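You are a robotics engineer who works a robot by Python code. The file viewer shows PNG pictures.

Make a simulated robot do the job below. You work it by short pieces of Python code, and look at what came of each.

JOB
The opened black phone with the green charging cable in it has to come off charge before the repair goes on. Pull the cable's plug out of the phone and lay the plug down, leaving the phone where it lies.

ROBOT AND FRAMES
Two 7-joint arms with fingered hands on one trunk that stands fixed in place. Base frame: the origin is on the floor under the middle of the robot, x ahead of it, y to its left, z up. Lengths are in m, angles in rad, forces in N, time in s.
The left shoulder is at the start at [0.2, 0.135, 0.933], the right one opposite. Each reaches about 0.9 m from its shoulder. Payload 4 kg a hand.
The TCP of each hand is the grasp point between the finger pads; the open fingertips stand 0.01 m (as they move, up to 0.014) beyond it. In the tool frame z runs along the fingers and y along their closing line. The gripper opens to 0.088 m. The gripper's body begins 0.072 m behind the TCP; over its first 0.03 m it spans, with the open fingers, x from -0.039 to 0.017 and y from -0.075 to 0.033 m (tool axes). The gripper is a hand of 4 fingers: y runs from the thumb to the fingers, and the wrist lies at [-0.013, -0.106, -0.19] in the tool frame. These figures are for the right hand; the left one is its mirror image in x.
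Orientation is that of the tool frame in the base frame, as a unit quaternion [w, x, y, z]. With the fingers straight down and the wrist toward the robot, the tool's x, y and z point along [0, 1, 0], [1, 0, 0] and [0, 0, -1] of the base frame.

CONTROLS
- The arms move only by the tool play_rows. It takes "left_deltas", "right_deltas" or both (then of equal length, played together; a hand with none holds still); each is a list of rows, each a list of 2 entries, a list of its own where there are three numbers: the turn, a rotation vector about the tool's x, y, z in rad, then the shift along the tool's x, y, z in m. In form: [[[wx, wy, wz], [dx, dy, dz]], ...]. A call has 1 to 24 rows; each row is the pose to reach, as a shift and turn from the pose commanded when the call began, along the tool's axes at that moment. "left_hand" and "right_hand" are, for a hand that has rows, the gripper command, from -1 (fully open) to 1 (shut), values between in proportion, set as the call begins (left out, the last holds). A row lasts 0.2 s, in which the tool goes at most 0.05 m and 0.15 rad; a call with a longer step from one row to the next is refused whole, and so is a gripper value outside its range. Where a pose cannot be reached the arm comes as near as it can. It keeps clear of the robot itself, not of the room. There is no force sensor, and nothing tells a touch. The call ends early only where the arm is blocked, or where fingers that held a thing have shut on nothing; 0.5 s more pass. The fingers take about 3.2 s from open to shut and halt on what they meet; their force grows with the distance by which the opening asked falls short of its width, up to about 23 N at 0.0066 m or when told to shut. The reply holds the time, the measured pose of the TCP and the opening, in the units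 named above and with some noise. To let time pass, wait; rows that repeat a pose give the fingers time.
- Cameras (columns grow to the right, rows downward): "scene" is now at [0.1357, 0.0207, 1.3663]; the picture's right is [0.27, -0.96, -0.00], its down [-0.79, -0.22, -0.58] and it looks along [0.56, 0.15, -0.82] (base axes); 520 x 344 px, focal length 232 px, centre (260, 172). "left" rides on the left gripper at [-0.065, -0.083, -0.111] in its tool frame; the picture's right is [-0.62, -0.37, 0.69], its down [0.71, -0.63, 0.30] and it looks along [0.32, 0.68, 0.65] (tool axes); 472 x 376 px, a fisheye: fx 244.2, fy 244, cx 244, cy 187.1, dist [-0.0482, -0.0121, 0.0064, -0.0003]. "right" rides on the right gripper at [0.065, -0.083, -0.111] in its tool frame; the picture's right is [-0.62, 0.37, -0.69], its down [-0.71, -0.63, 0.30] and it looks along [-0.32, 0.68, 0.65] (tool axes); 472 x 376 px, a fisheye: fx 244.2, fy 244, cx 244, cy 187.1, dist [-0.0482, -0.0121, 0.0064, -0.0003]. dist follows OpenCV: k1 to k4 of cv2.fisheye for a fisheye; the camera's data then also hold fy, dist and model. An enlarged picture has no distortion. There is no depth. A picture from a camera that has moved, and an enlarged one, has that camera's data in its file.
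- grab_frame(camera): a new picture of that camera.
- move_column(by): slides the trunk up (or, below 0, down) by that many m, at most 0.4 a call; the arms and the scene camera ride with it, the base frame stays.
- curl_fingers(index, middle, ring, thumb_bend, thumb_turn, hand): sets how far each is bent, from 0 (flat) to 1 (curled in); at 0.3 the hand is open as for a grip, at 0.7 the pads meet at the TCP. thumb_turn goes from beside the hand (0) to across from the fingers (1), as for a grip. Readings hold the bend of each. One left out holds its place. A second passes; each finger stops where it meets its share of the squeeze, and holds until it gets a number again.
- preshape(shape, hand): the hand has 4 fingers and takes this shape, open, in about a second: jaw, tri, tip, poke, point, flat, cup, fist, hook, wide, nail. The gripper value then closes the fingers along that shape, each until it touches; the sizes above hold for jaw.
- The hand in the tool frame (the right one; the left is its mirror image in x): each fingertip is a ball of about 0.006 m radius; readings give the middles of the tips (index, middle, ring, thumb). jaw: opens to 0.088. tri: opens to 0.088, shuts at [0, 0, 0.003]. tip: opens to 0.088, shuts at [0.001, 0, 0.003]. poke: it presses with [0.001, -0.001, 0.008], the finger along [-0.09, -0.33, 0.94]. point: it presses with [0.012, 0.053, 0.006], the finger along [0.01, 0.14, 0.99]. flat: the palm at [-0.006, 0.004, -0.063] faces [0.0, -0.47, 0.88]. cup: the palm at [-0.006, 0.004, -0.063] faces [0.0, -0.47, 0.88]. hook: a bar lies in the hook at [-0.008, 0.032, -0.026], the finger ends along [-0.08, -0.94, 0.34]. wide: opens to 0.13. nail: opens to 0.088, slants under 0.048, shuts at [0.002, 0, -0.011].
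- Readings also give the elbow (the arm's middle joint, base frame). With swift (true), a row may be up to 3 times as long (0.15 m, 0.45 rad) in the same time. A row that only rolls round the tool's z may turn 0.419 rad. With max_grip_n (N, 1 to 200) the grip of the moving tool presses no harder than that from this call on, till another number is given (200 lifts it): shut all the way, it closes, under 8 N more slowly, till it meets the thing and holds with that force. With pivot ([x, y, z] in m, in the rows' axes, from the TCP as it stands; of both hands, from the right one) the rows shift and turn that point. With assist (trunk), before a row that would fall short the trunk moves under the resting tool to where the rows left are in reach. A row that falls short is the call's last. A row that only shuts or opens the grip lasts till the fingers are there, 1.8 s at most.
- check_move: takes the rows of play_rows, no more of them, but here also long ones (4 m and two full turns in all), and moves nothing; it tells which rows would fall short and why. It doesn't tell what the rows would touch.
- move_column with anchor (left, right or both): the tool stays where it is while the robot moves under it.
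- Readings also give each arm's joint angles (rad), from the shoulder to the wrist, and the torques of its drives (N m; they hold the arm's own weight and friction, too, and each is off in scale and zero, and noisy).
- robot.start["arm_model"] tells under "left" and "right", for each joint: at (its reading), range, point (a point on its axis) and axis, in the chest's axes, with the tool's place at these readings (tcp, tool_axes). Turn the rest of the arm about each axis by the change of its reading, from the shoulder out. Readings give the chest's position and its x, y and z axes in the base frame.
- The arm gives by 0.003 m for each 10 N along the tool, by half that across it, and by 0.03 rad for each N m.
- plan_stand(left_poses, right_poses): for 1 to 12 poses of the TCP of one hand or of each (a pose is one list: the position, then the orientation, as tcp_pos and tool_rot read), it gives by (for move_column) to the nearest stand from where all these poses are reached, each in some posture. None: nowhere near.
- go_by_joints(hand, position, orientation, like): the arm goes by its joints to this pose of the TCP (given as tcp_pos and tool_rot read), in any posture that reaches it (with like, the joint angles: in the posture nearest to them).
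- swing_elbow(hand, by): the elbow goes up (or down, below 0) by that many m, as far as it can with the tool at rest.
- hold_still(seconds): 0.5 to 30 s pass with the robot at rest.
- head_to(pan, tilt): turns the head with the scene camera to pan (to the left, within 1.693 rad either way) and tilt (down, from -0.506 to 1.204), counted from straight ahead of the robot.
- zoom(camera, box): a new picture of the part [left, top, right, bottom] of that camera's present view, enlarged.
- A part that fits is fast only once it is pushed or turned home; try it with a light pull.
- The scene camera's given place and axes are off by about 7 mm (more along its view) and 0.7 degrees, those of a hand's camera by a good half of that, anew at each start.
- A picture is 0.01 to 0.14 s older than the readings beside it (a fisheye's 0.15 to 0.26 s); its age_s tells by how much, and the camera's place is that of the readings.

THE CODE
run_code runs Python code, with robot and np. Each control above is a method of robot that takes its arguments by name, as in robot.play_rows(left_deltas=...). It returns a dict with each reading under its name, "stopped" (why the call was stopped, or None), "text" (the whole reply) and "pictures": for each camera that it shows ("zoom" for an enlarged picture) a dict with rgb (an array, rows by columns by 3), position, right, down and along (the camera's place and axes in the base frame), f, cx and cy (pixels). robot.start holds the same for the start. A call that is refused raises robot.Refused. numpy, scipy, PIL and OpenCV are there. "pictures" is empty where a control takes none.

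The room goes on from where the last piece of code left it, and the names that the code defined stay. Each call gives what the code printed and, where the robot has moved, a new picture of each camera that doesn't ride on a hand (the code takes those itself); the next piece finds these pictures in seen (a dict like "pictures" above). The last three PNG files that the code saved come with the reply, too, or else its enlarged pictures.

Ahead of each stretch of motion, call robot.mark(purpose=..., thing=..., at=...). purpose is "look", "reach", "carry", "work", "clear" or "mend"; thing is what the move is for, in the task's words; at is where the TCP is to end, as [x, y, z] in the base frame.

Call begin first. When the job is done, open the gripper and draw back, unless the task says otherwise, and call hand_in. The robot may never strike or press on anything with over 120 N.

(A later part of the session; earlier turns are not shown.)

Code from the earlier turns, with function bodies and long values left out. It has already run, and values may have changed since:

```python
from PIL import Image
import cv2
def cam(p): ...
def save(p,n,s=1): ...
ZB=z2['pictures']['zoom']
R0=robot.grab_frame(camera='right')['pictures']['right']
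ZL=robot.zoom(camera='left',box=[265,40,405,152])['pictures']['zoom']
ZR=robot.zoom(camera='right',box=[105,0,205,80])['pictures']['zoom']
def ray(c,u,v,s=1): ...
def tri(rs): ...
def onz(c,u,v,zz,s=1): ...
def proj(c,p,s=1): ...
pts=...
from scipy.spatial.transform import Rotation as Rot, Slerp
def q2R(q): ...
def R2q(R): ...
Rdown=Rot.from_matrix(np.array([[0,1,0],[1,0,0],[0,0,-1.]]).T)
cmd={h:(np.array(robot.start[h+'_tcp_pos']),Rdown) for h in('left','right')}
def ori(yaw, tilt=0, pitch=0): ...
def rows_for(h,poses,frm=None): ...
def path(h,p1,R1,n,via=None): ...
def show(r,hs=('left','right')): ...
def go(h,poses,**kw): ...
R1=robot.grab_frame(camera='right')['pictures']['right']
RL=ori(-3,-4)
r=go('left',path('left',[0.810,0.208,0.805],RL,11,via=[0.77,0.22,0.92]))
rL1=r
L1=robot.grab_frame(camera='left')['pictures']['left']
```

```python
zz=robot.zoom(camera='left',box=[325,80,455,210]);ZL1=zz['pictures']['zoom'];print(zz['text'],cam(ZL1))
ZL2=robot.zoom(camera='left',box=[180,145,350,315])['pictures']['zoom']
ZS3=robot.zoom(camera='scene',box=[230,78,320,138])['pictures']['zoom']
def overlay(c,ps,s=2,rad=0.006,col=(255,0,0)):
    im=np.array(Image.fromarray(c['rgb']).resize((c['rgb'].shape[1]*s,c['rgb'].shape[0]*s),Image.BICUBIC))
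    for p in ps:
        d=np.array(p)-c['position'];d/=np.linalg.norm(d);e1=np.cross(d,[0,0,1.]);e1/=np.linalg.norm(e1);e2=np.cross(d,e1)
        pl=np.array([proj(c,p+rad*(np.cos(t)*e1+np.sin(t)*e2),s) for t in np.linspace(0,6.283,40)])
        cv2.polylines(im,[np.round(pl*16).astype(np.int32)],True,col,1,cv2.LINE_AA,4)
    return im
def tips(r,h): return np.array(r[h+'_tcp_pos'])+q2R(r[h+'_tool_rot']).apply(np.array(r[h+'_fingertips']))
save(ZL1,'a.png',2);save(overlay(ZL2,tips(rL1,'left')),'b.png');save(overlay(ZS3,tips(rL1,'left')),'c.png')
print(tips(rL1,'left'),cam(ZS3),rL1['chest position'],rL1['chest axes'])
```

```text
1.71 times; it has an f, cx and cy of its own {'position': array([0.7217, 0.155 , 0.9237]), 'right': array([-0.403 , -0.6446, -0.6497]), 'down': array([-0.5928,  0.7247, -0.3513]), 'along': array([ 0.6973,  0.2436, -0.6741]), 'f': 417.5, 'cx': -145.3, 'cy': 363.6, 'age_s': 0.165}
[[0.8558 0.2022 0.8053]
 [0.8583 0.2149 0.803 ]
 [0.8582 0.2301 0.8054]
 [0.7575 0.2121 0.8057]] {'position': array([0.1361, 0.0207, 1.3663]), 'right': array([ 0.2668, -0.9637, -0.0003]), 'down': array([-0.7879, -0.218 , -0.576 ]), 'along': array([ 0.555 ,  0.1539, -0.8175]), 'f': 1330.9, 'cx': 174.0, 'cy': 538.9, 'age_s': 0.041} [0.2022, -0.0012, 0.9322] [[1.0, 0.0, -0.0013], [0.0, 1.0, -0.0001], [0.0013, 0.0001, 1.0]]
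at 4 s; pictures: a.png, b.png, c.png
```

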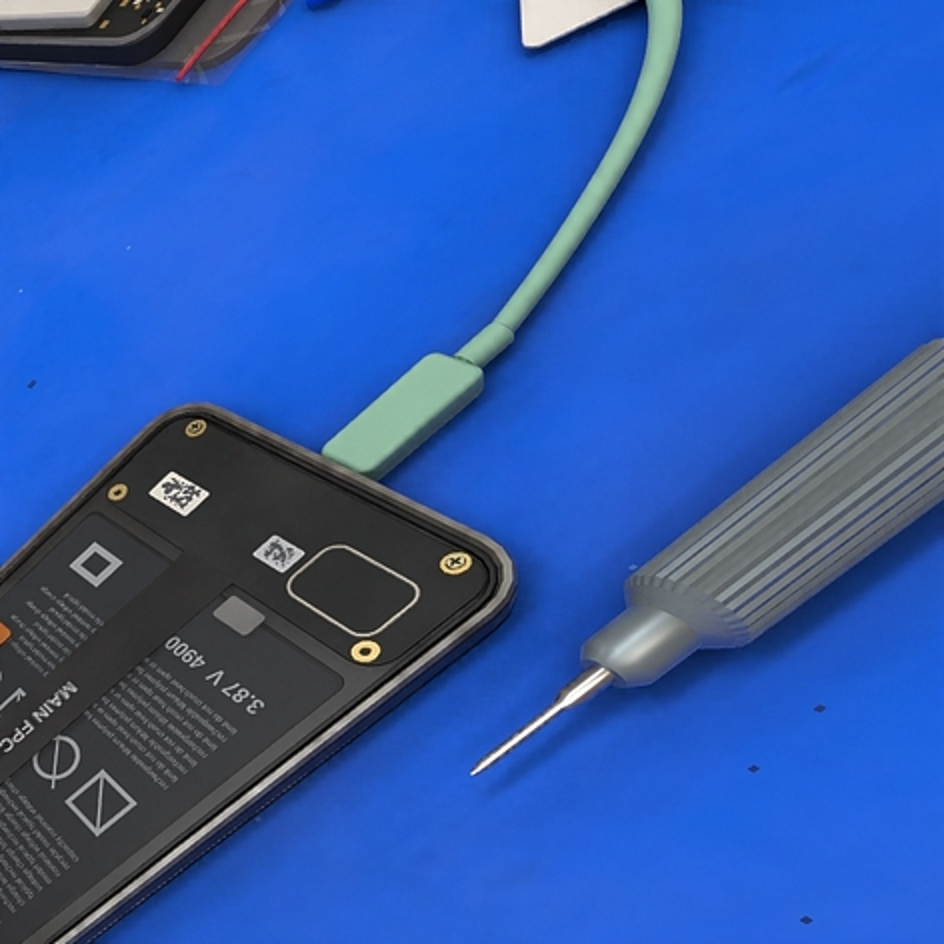

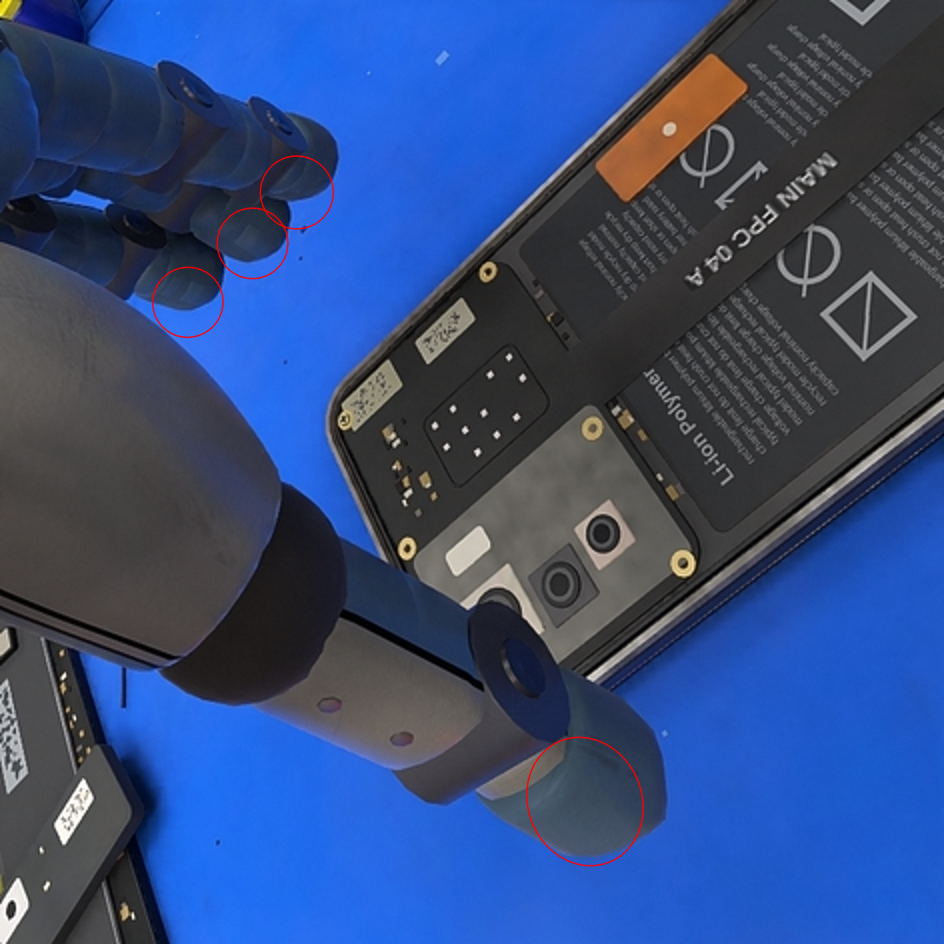

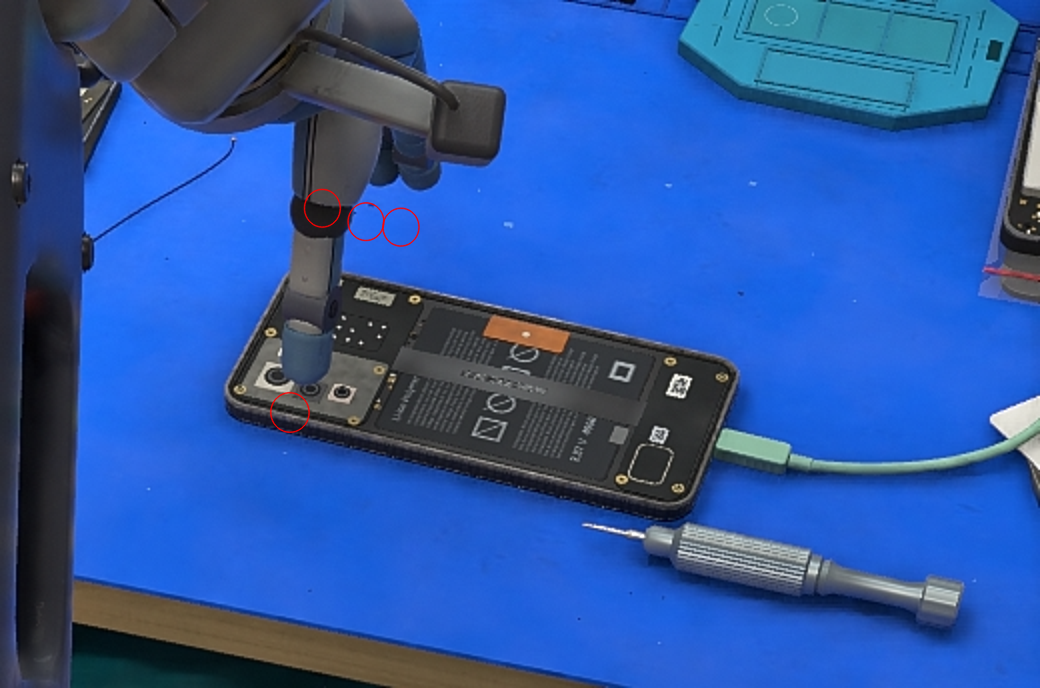

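```python
from scipy.optimize import least_squares
obs=[] # (camname, pic, point, uv(2x), sigma px)
def add(n,c,d,sg=2):
    for k,uv in d.items(): obs.append((n,c,k,uv,sg))
P=dict(pts);P.pop('speck');P.pop('plugrear')
add('scene',ZB,{k:v[0] for k,v in P.items()});add('left',ZL,{k:v[1] for k,v in P.items()});add('right',ZR,{k:v[2] for k,v in P.items()})
add('scene',ZB,dict(I=(231,290),J=(152,198),s1=(515,518),s2=(485,514),s4=(591,213),w1=(604,103),w2=(519,105),w0=(359,144)))
add('left',ZL,dict(I=(172,727),J=(63,762),s1=(542,565),s2=(518,590),w0=(114,549),w2=(143,410)))
add('right',ZR,dict(I=(313,186),J=(310,64),w0=(583,310),w2=(748,451),w1=(813,523)))
obs=[o for o in obs if not(o[1] is ZL and o[2]=='w2')]
add('left',ZL1,dict(A=(195,428),B=(455,563),C=(365,651),D=(118,492),sdtip=(471,774),strip=(525,47),s1=(819,708),s2=(753,769),s4=(32,384),w1=(129,247),w2=(21,290)))
add('left',ZL2,{'w0':(442,58),'or':(670,128),'E':(488,271),'F':(682,563),'H':(406,548),'I':(591,428),'J':(345,419)})
known={}
for i,p in enumerate(tips(rL1,'left')): known['lt%d'%i]=p
add('left',ZL2,dict(lt0=(300,162),lt1=(252,226),lt2=(187,274)),6);add('left',ZL2,dict(lt3=(600,785)),12)
add('scene',ZS3,dict(lt0=(421,172),lt1=(385,168),lt3=(307,362)),4)
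for i,p in enumerate(tips(robot.start,'right')): known['rt%d'%i]=p
add('right',R0,dict(rt0=(508,353)),4);add('right',R0,dict(rt3=(390,602)),6)
def corr(c,e):
    M=np.array([c['right'],c['down'],c['along']]).T
    M2=M@Rot.from_rotvec(e[3:]).as_matrix()
    d=dict(c);d['position']=c['position']+M@e[:3];d['right'],d['down'],d['along']=M2.T;return d
def BA(verbose=True):
    names=sorted({o[2] for o in obs if o[2] not in known})
    x0=[tri([ray(o[1],*o[3],2) for o in obs if o[2]==n])[0] for n in names]
    cn=['scene','left','right']
    views=sorted({tuple(o[1]['position']) for o in obs})
    pri=np.array([[.005,.005,.01,.009,.009,.009],[.003]*3+[.005]*3,[.003]*3+[.005]*3])
    nv=len(views)
    def f(x):
        E=x[:18].reshape(3,6);V=x[18:18+6*nv].reshape(nv,6);X=dict(zip(names,x[18+6*nv:].reshape(-1,3)));X.update(known)
        res=[(E/pri).ravel(),(V/np.array([.0003]*3+[.001]*3)).ravel()];cache={}
        for n,c,k,uv,sg in obs:
            if id(c) not in cache: cache[id(c)]=corr(c,E[cn.index(n)]+V[views.index(tuple(c['position']))])
            res.append((proj(cache[id(c)],X[k],2)-uv)/sg)
        return np.concatenate(res)
    s=least_squares(f,np.concatenate([np.zeros(18+6*nv),np.ravel(x0)]),loss='soft_l1',f_scale=2,x_scale=0.001)
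    E=dict(zip(cn,s.x[:18].reshape(3,6)));X=dict(zip(names,s.x[18+6*nv:].reshape(-1,3)))
    sd=np.sqrt(np.diag(np.linalg.inv(s.jac.T@s.jac)))[18+6*nv:].reshape(-1,3)
    rr=s.fun[18+6*nv:].reshape(-1,2)
    if verbose:
        print(E)
        for n,q in zip(names,sd): print(n,X[n],q)
        print([(o[0],o[2],np.round(q,1)) for o,q in zip(obs,rr) if np.abs(q).max()>1.5])
    return E,X
E,X=BA()
```

```text
{'scene': array([-0.004 ,  0.0019, -0.0038, -0.0169, -0.0023,  0.0033]), 'left': array([-0.0003,  0.004 ,  0.0031,  0.0014, -0.0019, -0.0028]), 'right': array([-0.0006,  0.001 ,  0.0013,  0.002 ,  0.0071, -0.0009])}
A [0.8406 0.0903 0.7581] [0.0016 0.0007 0.0017]
B [0.7844 0.0938 0.7579] [0.0014 0.0007 0.0016]
C [0.7835 0.1125 0.758 ] [0.0014 0.0007 0.0016]
D [0.8433 0.1087 0.7584] [0.0016 0.0007 0.0017]
E [0.8502 0.2    0.7586] [0.0016 0.0009 0.0017]
F [0.7866 0.2041 0.7584] [0.0013 0.0009 0.0016]
G [0.7909 0.2445 0.7585] [0.0015 0.0011 0.0017]
H [0.8207 0.2428 0.7587] [0.0015 0.001  0.0017]
I [0.8126 0.2025 0.7583] [0.0015 0.0009 0.0017]
J [0.8504 0.241  0.7588] [0.0017 0.0011 0.0018]
or [0.8428 0.1589 0.759 ] [0.0016 0.0008 0.0017]
s1 [0.7416 0.0889 0.7499] [0.0013 0.0008 0.0017]
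s2 [0.7408 0.0992 0.7496] [0.0013 0.0008 0.0017]
s4 [0.8938 0.0928 0.7501] [0.0025 0.0009 0.0025]
sdtip [0.7597 0.1203 0.7581] [0.0013 0.0008 0.0016]
strip [0.8502 0.     0.7541] [0.0017 0.0008 0.0018]
w0 [0.9042 0.1791 0.7534] [0.0022 0.001  0.002 ]
w1 [0.8631 0.0758 0.7873] [0.0019 0.0008 0.0017]
w2 [0.8687 0.095  0.7952] [0.0022 0.0009 0.002 ]
[('scene', 'strip', array([ 0.1, -2.4])), ('scene', 'w1', array([16.9, 43.5])), ('scene', 'w2', array([33.8, 22.5])), ('left', 's1', array([ 0.5, -4.7])), ('left', 's2', array([ 0.9, -3.1])), ('left', 'w0', array([-4.2, 28.5])), ('right', 'w2', array([ 2.3, -3.6])), ('right', 'w1', array([-20.3,  -0.6])), ('left', 'w1', array([-1.9, -1.1])), ('left', 'w0', array([ 1.3, -1.6]))]
at 4 s; pictures: none, as the robot has not moved
```

```python
obs=[o for o in obs if not((o[1] is ZL and o[2] in('w0','s1','s2')) or (o[1] is ZL1 and o[2] in('w1','w2')))]
E,X=BA()
zt=np.mean([X[k][2] for k in 'ABCDEFGHIJ']);print(zt)
ax=(X['G']+X['J'])/2-(X['A']+X['B'])/2;print('yaw',np.degrees(np.arctan2(ax[0],ax[1])),(X['A']+X['B'])/2,(X['C']+X['D'])/2,(X['E']+X['F'])/2,(X['G']+X['J'])/2)
c1=corr(ZL1,E['left']);c2=corr(ZL2,E['left'])
print('far edge',onz(c2,480,252,zt,2),onz(c2,700,28,zt,2),'near edge',onz(c2,700,606,zt,2),onz(c2,900,441,zt,2),'near bottom',onz(c2,700,631,0.75,2))
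print('end',onz(c1,260,422,zt,2),onz(c1,450,513,zt,2))
for zq in (0.7565,0.7575):
  print('plug L',[onz(c1,*uv,zq,2) for uv in [(320,452),(367,474),(482,371),(436,350)]])
  print('plug R',[onz(corr(ZR,E['right']),*uv,zq,2) for uv in [(604,577),(629,577),(674,644),(650,649)]])
```

```text
{'scene': array([-0.004 ,  0.0023, -0.0025, -0.0163, -0.0012, -0.0019]), 'left': array([ 0.0001,  0.0038,  0.0034,  0.0003, -0.0039, -0.0007]), 'right': array([-0.0001,  0.0005,  0.0009, -0.001 ,  0.0048, -0.0005])}
A [0.8412 0.0904 0.7572] [0.0016 0.0007 0.0017]
B [0.7847 0.094  0.7572] [0.0014 0.0007 0.0016]
C [0.7839 0.1126 0.7573] [0.0014 0.0007 0.0016]
D [0.844  0.1089 0.7574] [0.0016 0.0007 0.0017]
E [0.8513 0.2005 0.7573] [0.0017 0.0009 0.0018]
F [0.7871 0.2045 0.7574] [0.0013 0.0009 0.0016]
G [0.7916 0.245  0.7574] [0.0015 0.0011 0.0017]
H [0.8216 0.2435 0.7574] [0.0015 0.001  0.0017]
I [0.8134 0.2029 0.7572] [0.0015 0.0009 0.0017]
J [0.8517 0.2419 0.7572] [0.0017 0.0011 0.0018]
or [0.8436 0.1591 0.7579] [0.0016 0.0008 0.0017]
s1 [0.7419 0.0891 0.7502] [0.0013 0.0008 0.0018]
s2 [0.741  0.0994 0.7497] [0.0013 0.0008 0.0018]
s4 [0.8928 0.0935 0.751 ] [0.0025 0.0009 0.0024]
sdtip [0.7599 0.1205 0.7575] [0.0013 0.0008 0.0016]
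strip [0.8507 0.0001 0.7532] [0.0017 0.0008 0.0018]
w0 [0.9077 0.1807 0.7502] [0.0022 0.0009 0.002 ]
w1 [0.9539 0.1005 0.7507] [0.0037 0.0012 0.0027]
w2 [0.9453 0.13   0.7502] [0.0034 0.0013 0.0026]
[]
0.757304476282946
yaw 3.2803034296653073 [0.813  0.0922 0.7572] [0.8139 0.1107 0.7574] [0.8192 0.2025 0.7573] [0.8216 0.2435 0.7573]
far edge [0.8561 0.1992 0.7573] [0.8546 0.1427 0.7573] near edge [0.7811 0.2061 0.7573] [0.7799 0.1695 0.7573] near bottom [0.781  0.2105 0.75  ]
end [0.831  0.0842 0.7573] [0.7915 0.0867 0.7573]
plug L [array([0.8173, 0.0849, 0.7565]), array([0.8074, 0.0855, 0.7565]), array([0.8065, 0.0626, 0.7565]), array([0.8156, 0.0612, 0.7565])]
plug R [array([0.8081, 0.0864, 0.7565]), array([0.8192, 0.0854, 0.7565]), array([0.8159, 0.0627, 0.7565]), array([0.8035, 0.0627, 0.7565])]
plug L [array([0.8167, 0.0854, 0.7575]), array([0.8069, 0.0859, 0.7575]), array([0.806 , 0.0632, 0.7575]), array([0.815 , 0.0618, 0.7575])]
plug R [array([0.8067, 0.0857, 0.7575]), array([0.8177, 0.0847, 0.7575]), array([0.8144, 0.0621, 0.7575]), array([0.8021, 0.062 , 0.7575])]
at 4 s; pictures: none, as the robot has not moved
```

```python
robot.mark(purpose='reach',thing='opened black phone (to hold it by its edges)',at=[0.819,0.208,0.761])
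RL=ori(-3.3,-4,-1.3)
r=go('left',path('left',[0.8205,0.207,0.764],RL,5,via=[0.8205,0.207,0.795]));show(r,['left'])
rL2=r;print(tips(r,'left'))
ZL3=robot.zoom(camera='left',box=[180,145,350,315])['pictures']['zoom']
ZS4=robot.zoom(camera='scene',box=[230,78,320,138])['pictures']['zoom']
ZR4=robot.zoom(camera='right',box=[95,0,160,30])['pictures']['zoom']
save(overlay(corr(ZL3,E['left']),tips(r,'left')),'a.png');save(ZS4,'b.png',2);save(ZR4,'c.png',2)
```

```text
t 5.5 stopped None
  left tcp_pos [0.8182, 0.2076, 0.7655]
  left tool_rot [0.03, 0.725, 0.688, -0.018]
  left width 0.0876
  left bend [0.3, 0.3, 0.3, 0.3, 0.97]
  left fingertips [[-0.0047, 0.0485, 0.0015], [0.0083, 0.0504, 0.0029], [0.0232, 0.0495, -0.0005], [0.0, -0.0502, 0.001]]
  left joint torques [0.03, -20.13, 1.0, -5.63, 0.2, -0.32, -0.07]
[[0.8664 0.2003 0.7652]
 [0.869  0.2131 0.763 ]
 [0.8688 0.2282 0.7654]
 [0.7681 0.2101 0.7636]]
at 6 s; pictures: scene, a.png, b.png, c.png
```

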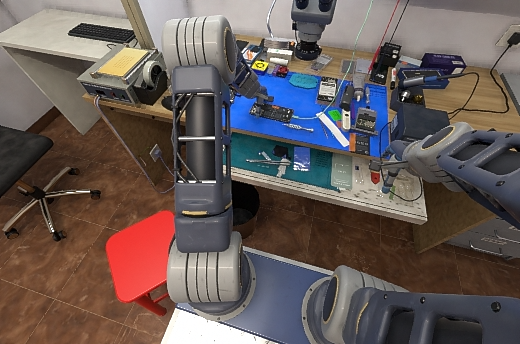

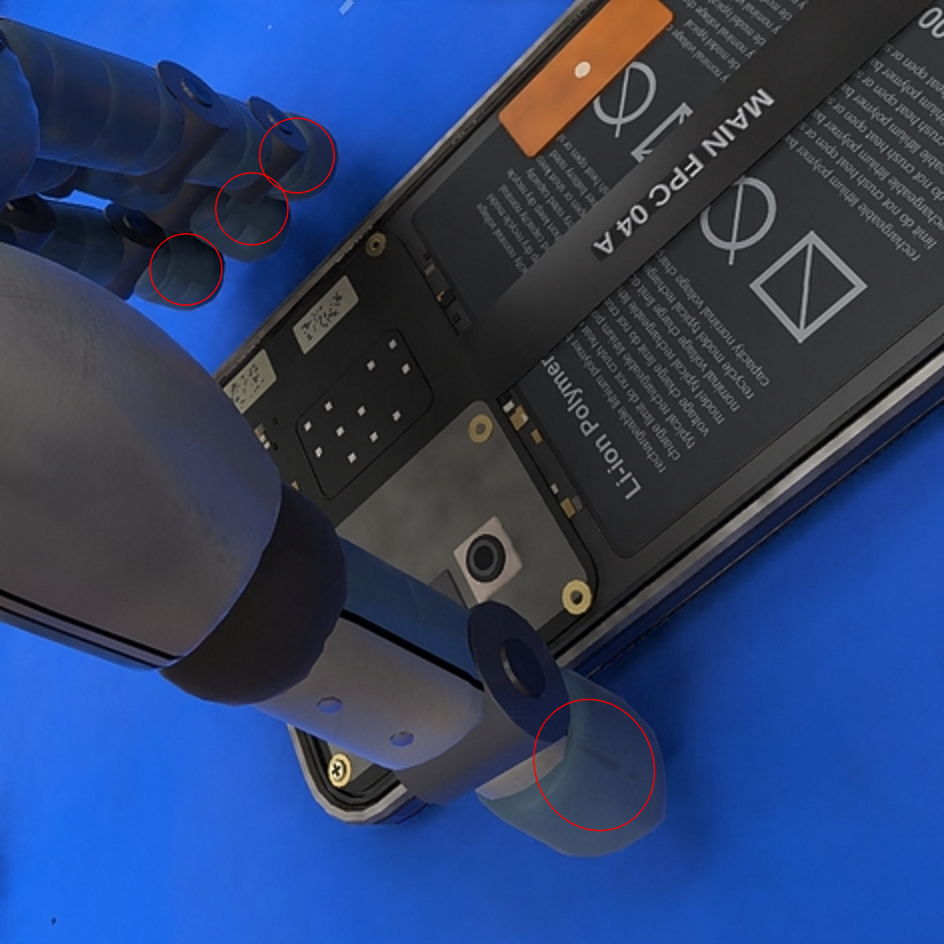

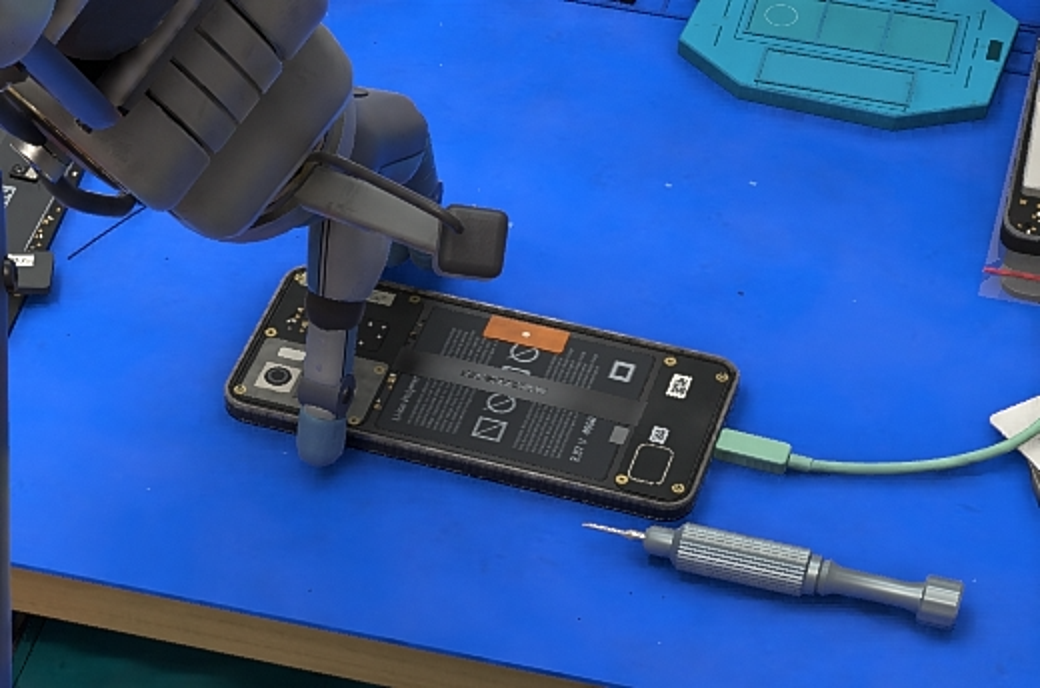

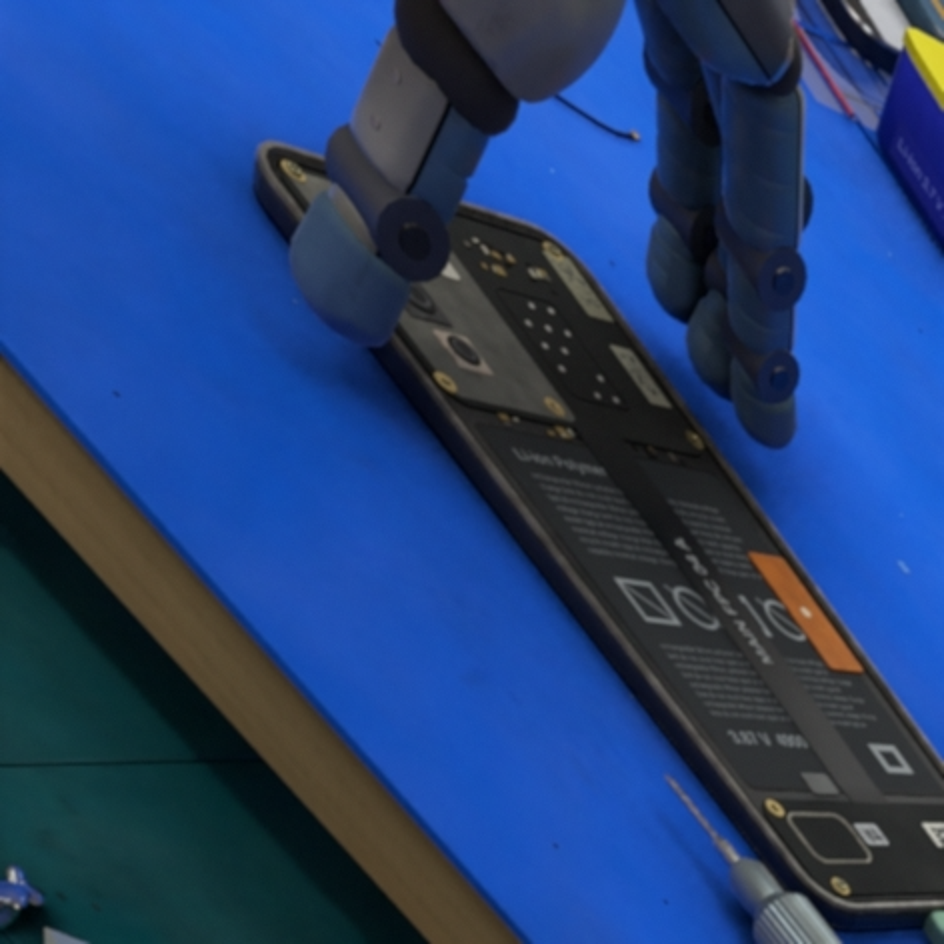

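```python
add('left',ZL3,{'or':(582,70),'E':(376,244),'I':(480,428),'F':(576,597),'G':(338,769),'hT':(521,670),'hI':(277,124),'hI2':(199,93),'w0':(346,7)})
add('right',ZR4,{'hT':(413,240),'hI':(779,378),'hI2':(783,279),'G':(292,171),'F':(445,382),'E':(694,439),'or':(806,612)})
E,X=BA()
```

```text
{'scene': array([-0.0022,  0.0014, -0.0055, -0.0185, -0.0034, -0.002 ]), 'left': array([-0.0006,  0.0022,  0.0024, -0.0035, -0.0026,  0.0028]), 'right': array([-0.0001,  0.0003,  0.0022, -0.0013,  0.003 , -0.0015])}
A [0.8409 0.0903 0.7564] [0.0016 0.0007 0.0017]
B [0.7844 0.0937 0.7566] [0.0014 0.0007 0.0016]
C [0.7836 0.1124 0.7566] [0.0014 0.0007 0.0016]
D [0.8438 0.1087 0.7566] [0.0016 0.0007 0.0017]
E [0.852  0.2009 0.7557] [0.0016 0.0009 0.0017]
F [0.7875 0.2049 0.7558] [0.0013 0.0009 0.0016]
G [0.7922 0.2459 0.7558] [0.0014 0.001  0.0016]
H [0.8223 0.2443 0.7559] [0.0015 0.001  0.0017]
I [0.8137 0.2033 0.7559] [0.0014 0.0009 0.0017]
J [0.8526 0.2427 0.7557] [0.0017 0.001  0.0017]
hI [0.864  0.1955 0.7769] [0.002  0.001  0.0017]
hI2 [0.8537 0.1943 0.7982] [0.002  0.001  0.0017]
hT [0.7736 0.2034 0.7821] [0.0013 0.001  0.0016]
or [0.8443 0.1594 0.7561] [0.0015 0.0008 0.0016]
s1 [0.7413 0.0888 0.7497] [0.0013 0.0008 0.0018]
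s2 [0.7405 0.099  0.7492] [0.0013 0.0008 0.0018]
s4 [0.8924 0.0934 0.7504] [0.0025 0.0009 0.0024]
sdtip [0.7596 0.1202 0.7568] [0.0013 0.0007 0.0016]
strip [ 0.8501 -0.      0.7525] [0.0017 0.0007 0.0018]
w0 [0.9082 0.181  0.7488] [0.0021 0.0009 0.0019]
w1 [0.9539 0.1006 0.7495] [0.0037 0.0012 0.0027]
w2 [0.9456 0.1302 0.7489] [0.0034 0.0013 0.0025]
[('right', 'hI2', array([-2.2,  0.8]))]
at 6 s; pictures: none, as the robot has not moved
```

```python
r=go('left',path('left',[0.8215,0.207,0.7585],RL,2));show(r,['left'])
robot.mark(purpose='work',thing='opened black phone (hold it where it lies)',at=[0.819,0.208,0.760])
r=go('left',[cmd['left']],left_hand=1,max_grip_n=16);show(r,['left'])
rL3=r;print(tips(r,'left'));print(r['text'])
ZL4=robot.zoom(camera='left',box=[180,145,350,315])['pictures']['zoom']
ZS5=robot.zoom(camera='scene',box=[230,78,320,138])['pictures']['zoom']
ZR5=robot.zoom(camera='right',box=[95,0,160,30])['pictures']['zoom']
save(overlay(corr(ZL4,E['left']),tips(r,'left')),'a.png');save(ZS5,'b.png',2);save(ZR5,'c.png',2)
```

```text
t 6.2 stopped None
  left tcp_pos [0.8184, 0.2069, 0.7616]
  left tool_rot [0.03, 0.725, 0.687, -0.017]
  left width 0.0869
  left bend [0.3, 0.31, 0.3, 0.3, 0.97]
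  left fingertips [[-0.0047, 0.0485, 0.0015], [0.0089, 0.0487, 0.0032], [0.0232, 0.0495, -0.0005], [0.0, -0.0502, 0.001]]
  left joint torques [0.39, -17.4, 0.36, -4.28, 0.15, -0.3, -0.05]
t 8.1 stopped None
  left tcp_pos [0.8183, 0.2074, 0.7618]
  left tool_rot [0.031, 0.725, 0.687, -0.017]
  left width 0.0737
  left bend [0.39, 0.38, 0.39, 0.34, 0.98]
  left fingertips [[-0.0048, 0.0398, 0.0044], [0.0091, 0.041, 0.0031], [0.0226, 0.0411, 0.0002], [0.0, -0.0429, 0.0031]]
  left joint torques [-0.95, -16.51, 0.16, -3.98, 0.01, 0.07, 0.02]
[[0.8579 0.2002 0.7586]
 [0.8598 0.2141 0.759 ]
 [0.8606 0.2277 0.761 ]
 [0.7755 0.2095 0.7578]]
t: 8.1
left_tcp_pos: [0.8183, 0.2074, 0.7618]
left_tool_rot: [0.031, 0.725, 0.687, -0.017]
left_width: 0.0737
left_shape: jaw
left_bend: [0.39, 0.38, 0.39, 0.34, 0.98]
left_fingertips: [[-0.0048, 0.0398, 0.0044], [0.0091, 0.041, 0.0031], [0.0226, 0.0411, 0.0002], [0.0, -0.0429, 0.0031]]
left_joint angles: [0.312, 0.785, 0.164, 1.632, 0.848, 0.15, -1.072]
left_joint torques: [-0.95, -16.51, 0.16, -3.98, 0.01, 0.07, 0.02]
left_elbow: [0.473, 0.2198, 1.1616]
right_tcp_pos: [0.5042, -0.1757, 0.9215]
right_tool_rot: [0.0, 0.708, 0.707, -0.001]
right_width: 0.0879
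right_shape: tip
right_bend: [0.31, 0.93, 0.95, 0.3, 0.97]
right_fingertips: [[0.0, 0.0492, 0.0024], [-0.0084, -0.0032, -0.0385], [-0.0202, -0.006, -0.0462], [-0.0001, -0.0508, 0.0009]]
right_joint angles: [0.101, -0.286, -0.131, 2.548, 0.408, 0.269, -0.599]
right_joint torques: [-0.67, -2.12, 0.47, -6.08, 0.14, -0.34, 0.09]
right_elbow: [0.1346, -0.1292, 1.2865]
left joints allow a turn about the tool's z of: [1.745, -2.443]
trunk travel left (down, up): [-0.388, 0.382]
chest position: [0.2021, -0.0012, 0.9322]
chest axes: [[1.0, 0.0, -0.0012], [0.0, 1.0, -0.0001], [0.0012, 0.0001, 1.0]]
head pan, tilt: [0.271, 0.956]
at 8 s; pictures: scene, a.png, b.png, c.png
```

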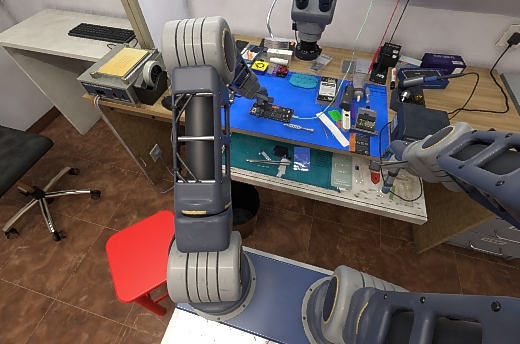

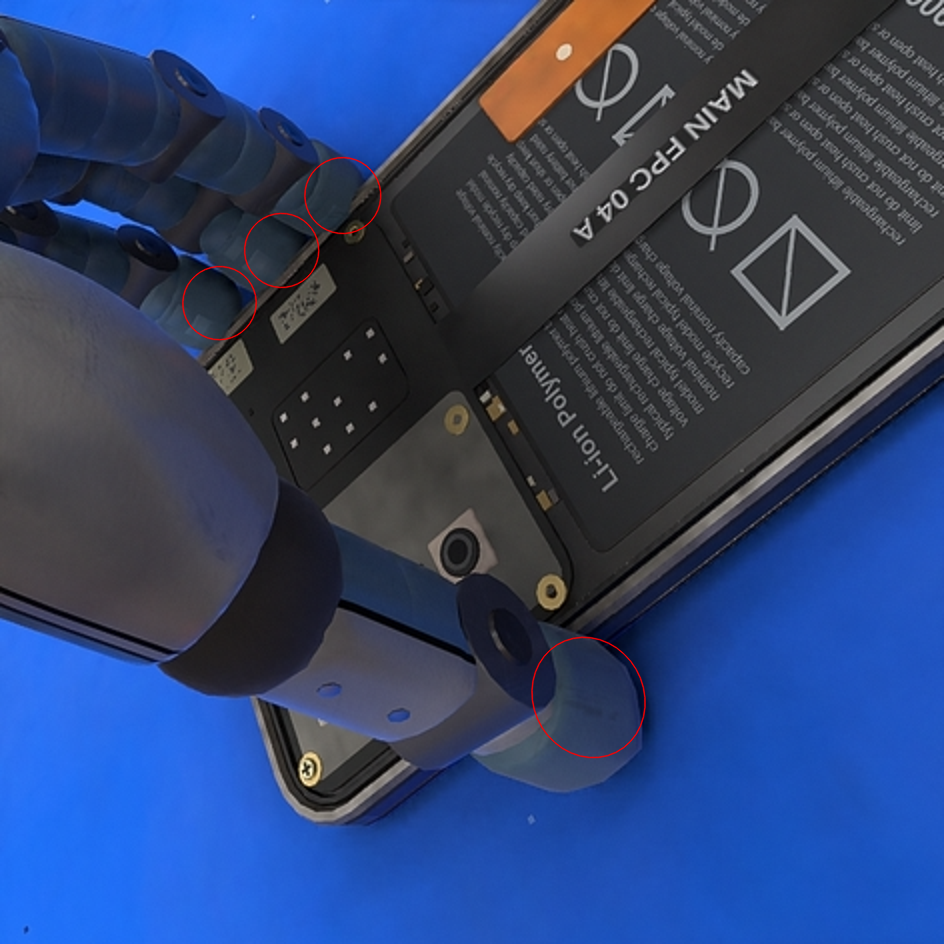

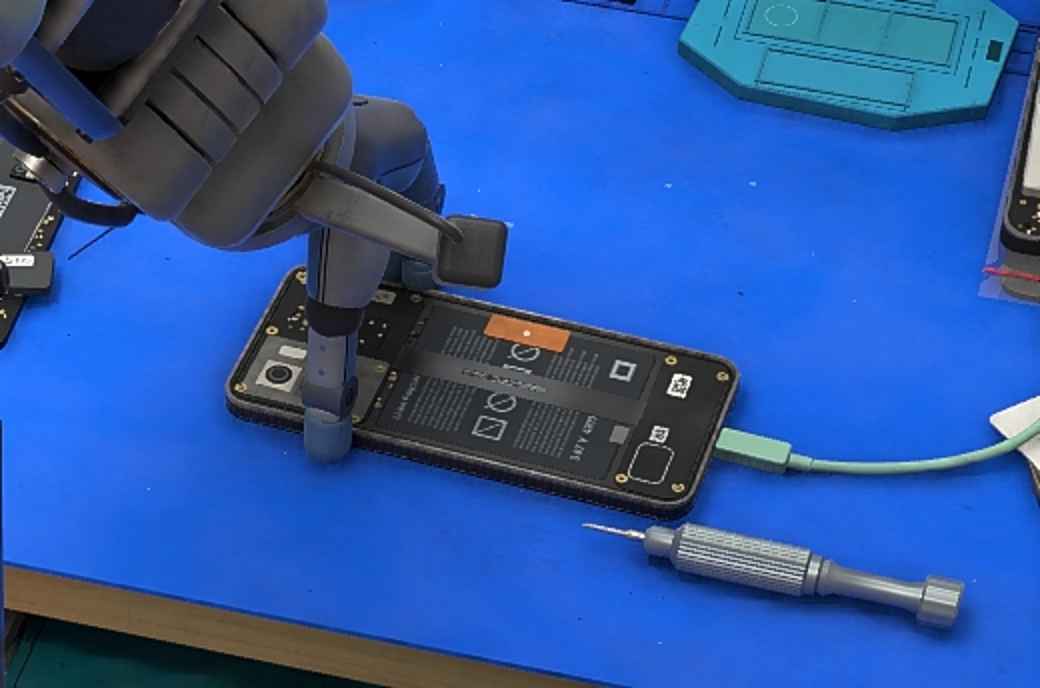

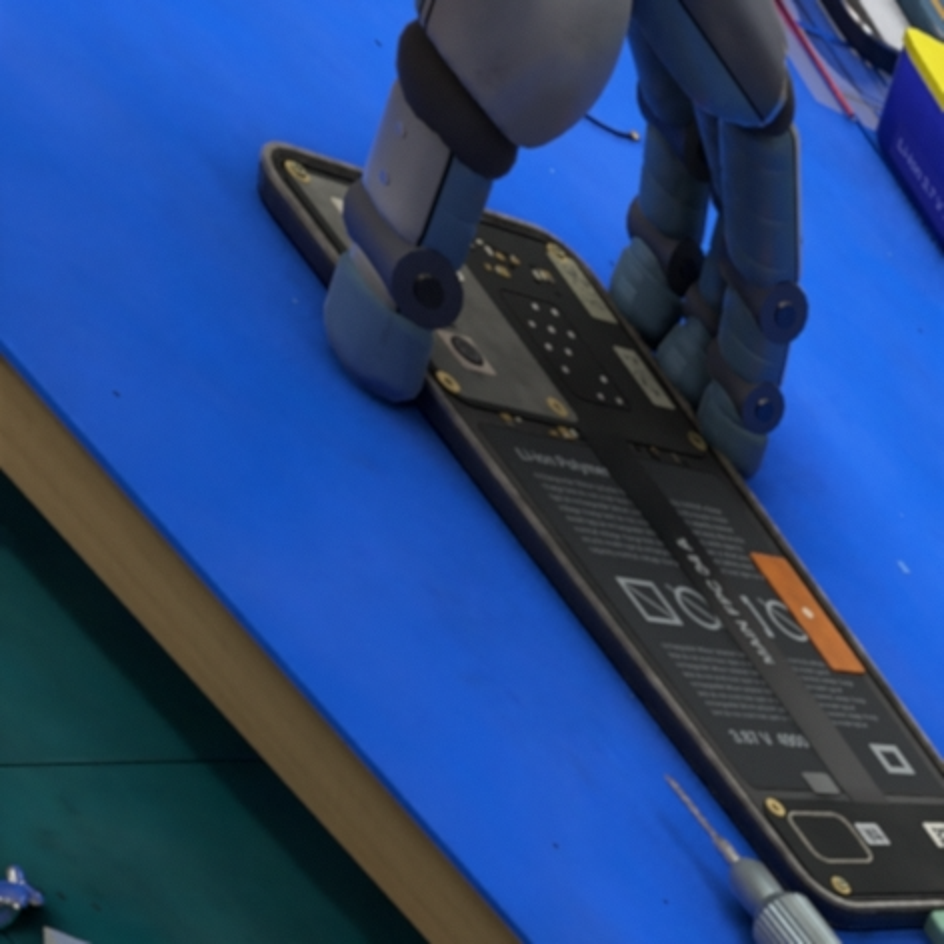

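```python
robot.mark(purpose='reach',thing="green cable's plug",at=[0.811,0.072,0.765])
RR=ori(-3.3,20)
r=go('right',path('right',[0.812,0.069,0.790],RR,15,via=[0.73,0.0,0.89]),right_hand=0.3);show(r)
rR1=r;print(tips(r,'right'))
R2=robot.grab_frame(camera='right')['pictures']['right']
L5=robot.grab_frame(camera='left')['pictures']['left']
save(R2,'a.png',2);save(L5,'b.png',2)
```

```text
t 12.3 stopped None
  left tcp_pos [0.8185, 0.2073, 0.7618]
  left tool_rot [0.031, 0.725, 0.687, -0.017]
  left width 0.0732
  left bend [0.39, 0.38, 0.39, 0.35, 0.98]
  left fingertips [[-0.0048, 0.0398, 0.0044], [0.0091, 0.041, 0.0031], [0.0226, 0.0411, 0.0002], [0.0, -0.0429, 0.0031]]
  left joint torques [-0.13, -16.75, 0.39, -3.72, 0.09, -0.09, 0.01]
  right tcp_pos [0.8119, 0.0683, 0.7919]
  right tool_rot [-0.119, 0.715, 0.677, 0.127]
  right width 0.0286
  right bend [0.55, 0.93, 0.95, 0.57, 1.0]
  right fingertips [[-0.0003, 0.0219, 0.004], [-0.0073, -0.0026, -0.0388], [-0.0211, -0.0059, -0.047], [-0.0004, -0.0221, 0.003]]
  right joint torques [-0.74, -18.36, 0.84, -5.89, 0.1, -0.41, 0.09]
[[0.8338 0.0682 0.7881]
 [0.8081 0.0483 0.8258]
 [0.804  0.0327 0.8288]
 [0.7899 0.0702 0.7889]]
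at 12 s; pictures: scene, a.png, b.png
```

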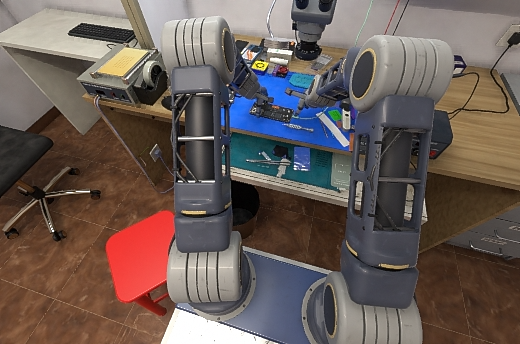

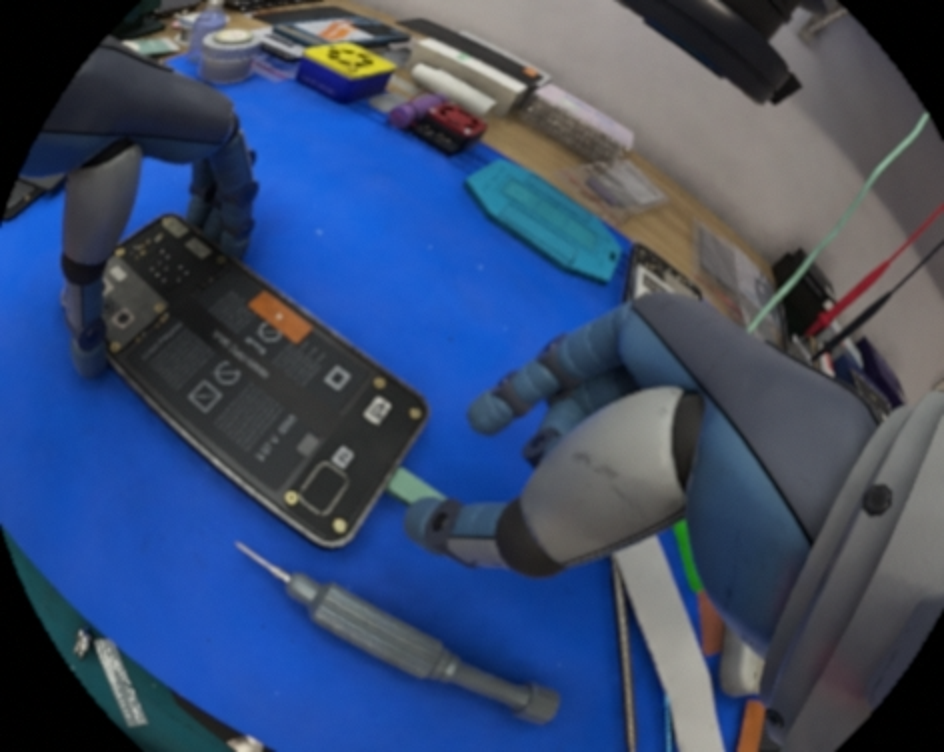

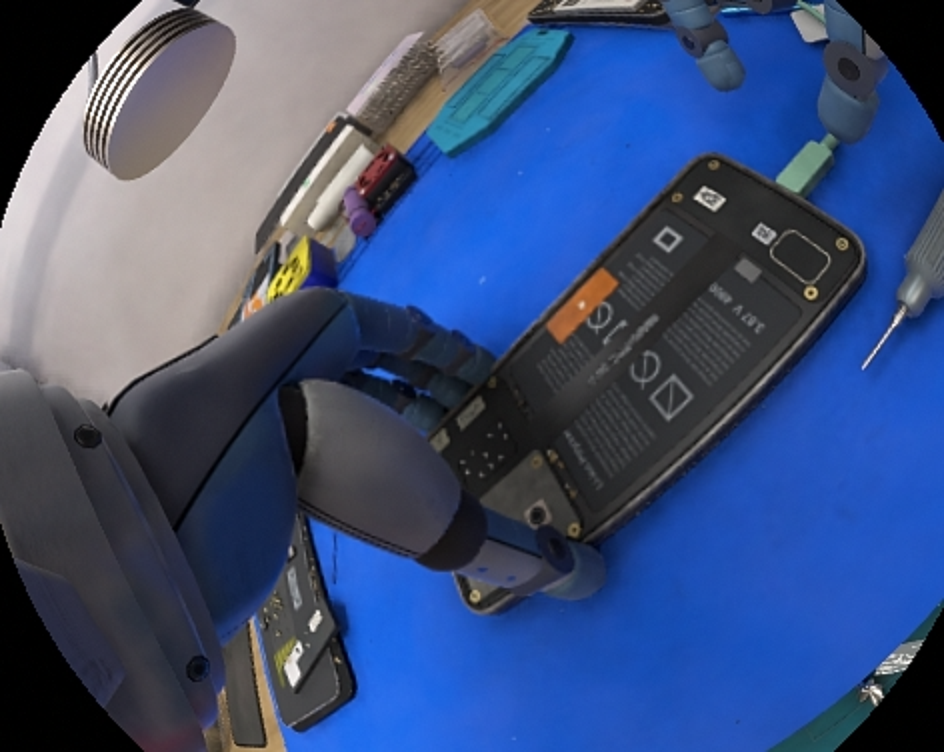

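```python
def views(r,ov=True):
    a=robot.zoom(camera='right',box=[135,180,275,290])['pictures']['zoom']
    b=robot.zoom(camera='left',box=[335,15,445,135])['pictures']['zoom']
    c=robot.zoom(camera='scene',box=[250,80,337,138])['pictures']['zoom']
    T=tips(r,'right')[[0,3]] if ov else []
    for p,n,f in((a,'right','a.png'),(b,'left','b.png'),(c,'scene','c.png')): save(overlay(corr(p,E[n]),T),f)
    return a,b,c
V1=views(rR1)
```

```text
at 12 s; pictures: a.png, b.png, c.png
```

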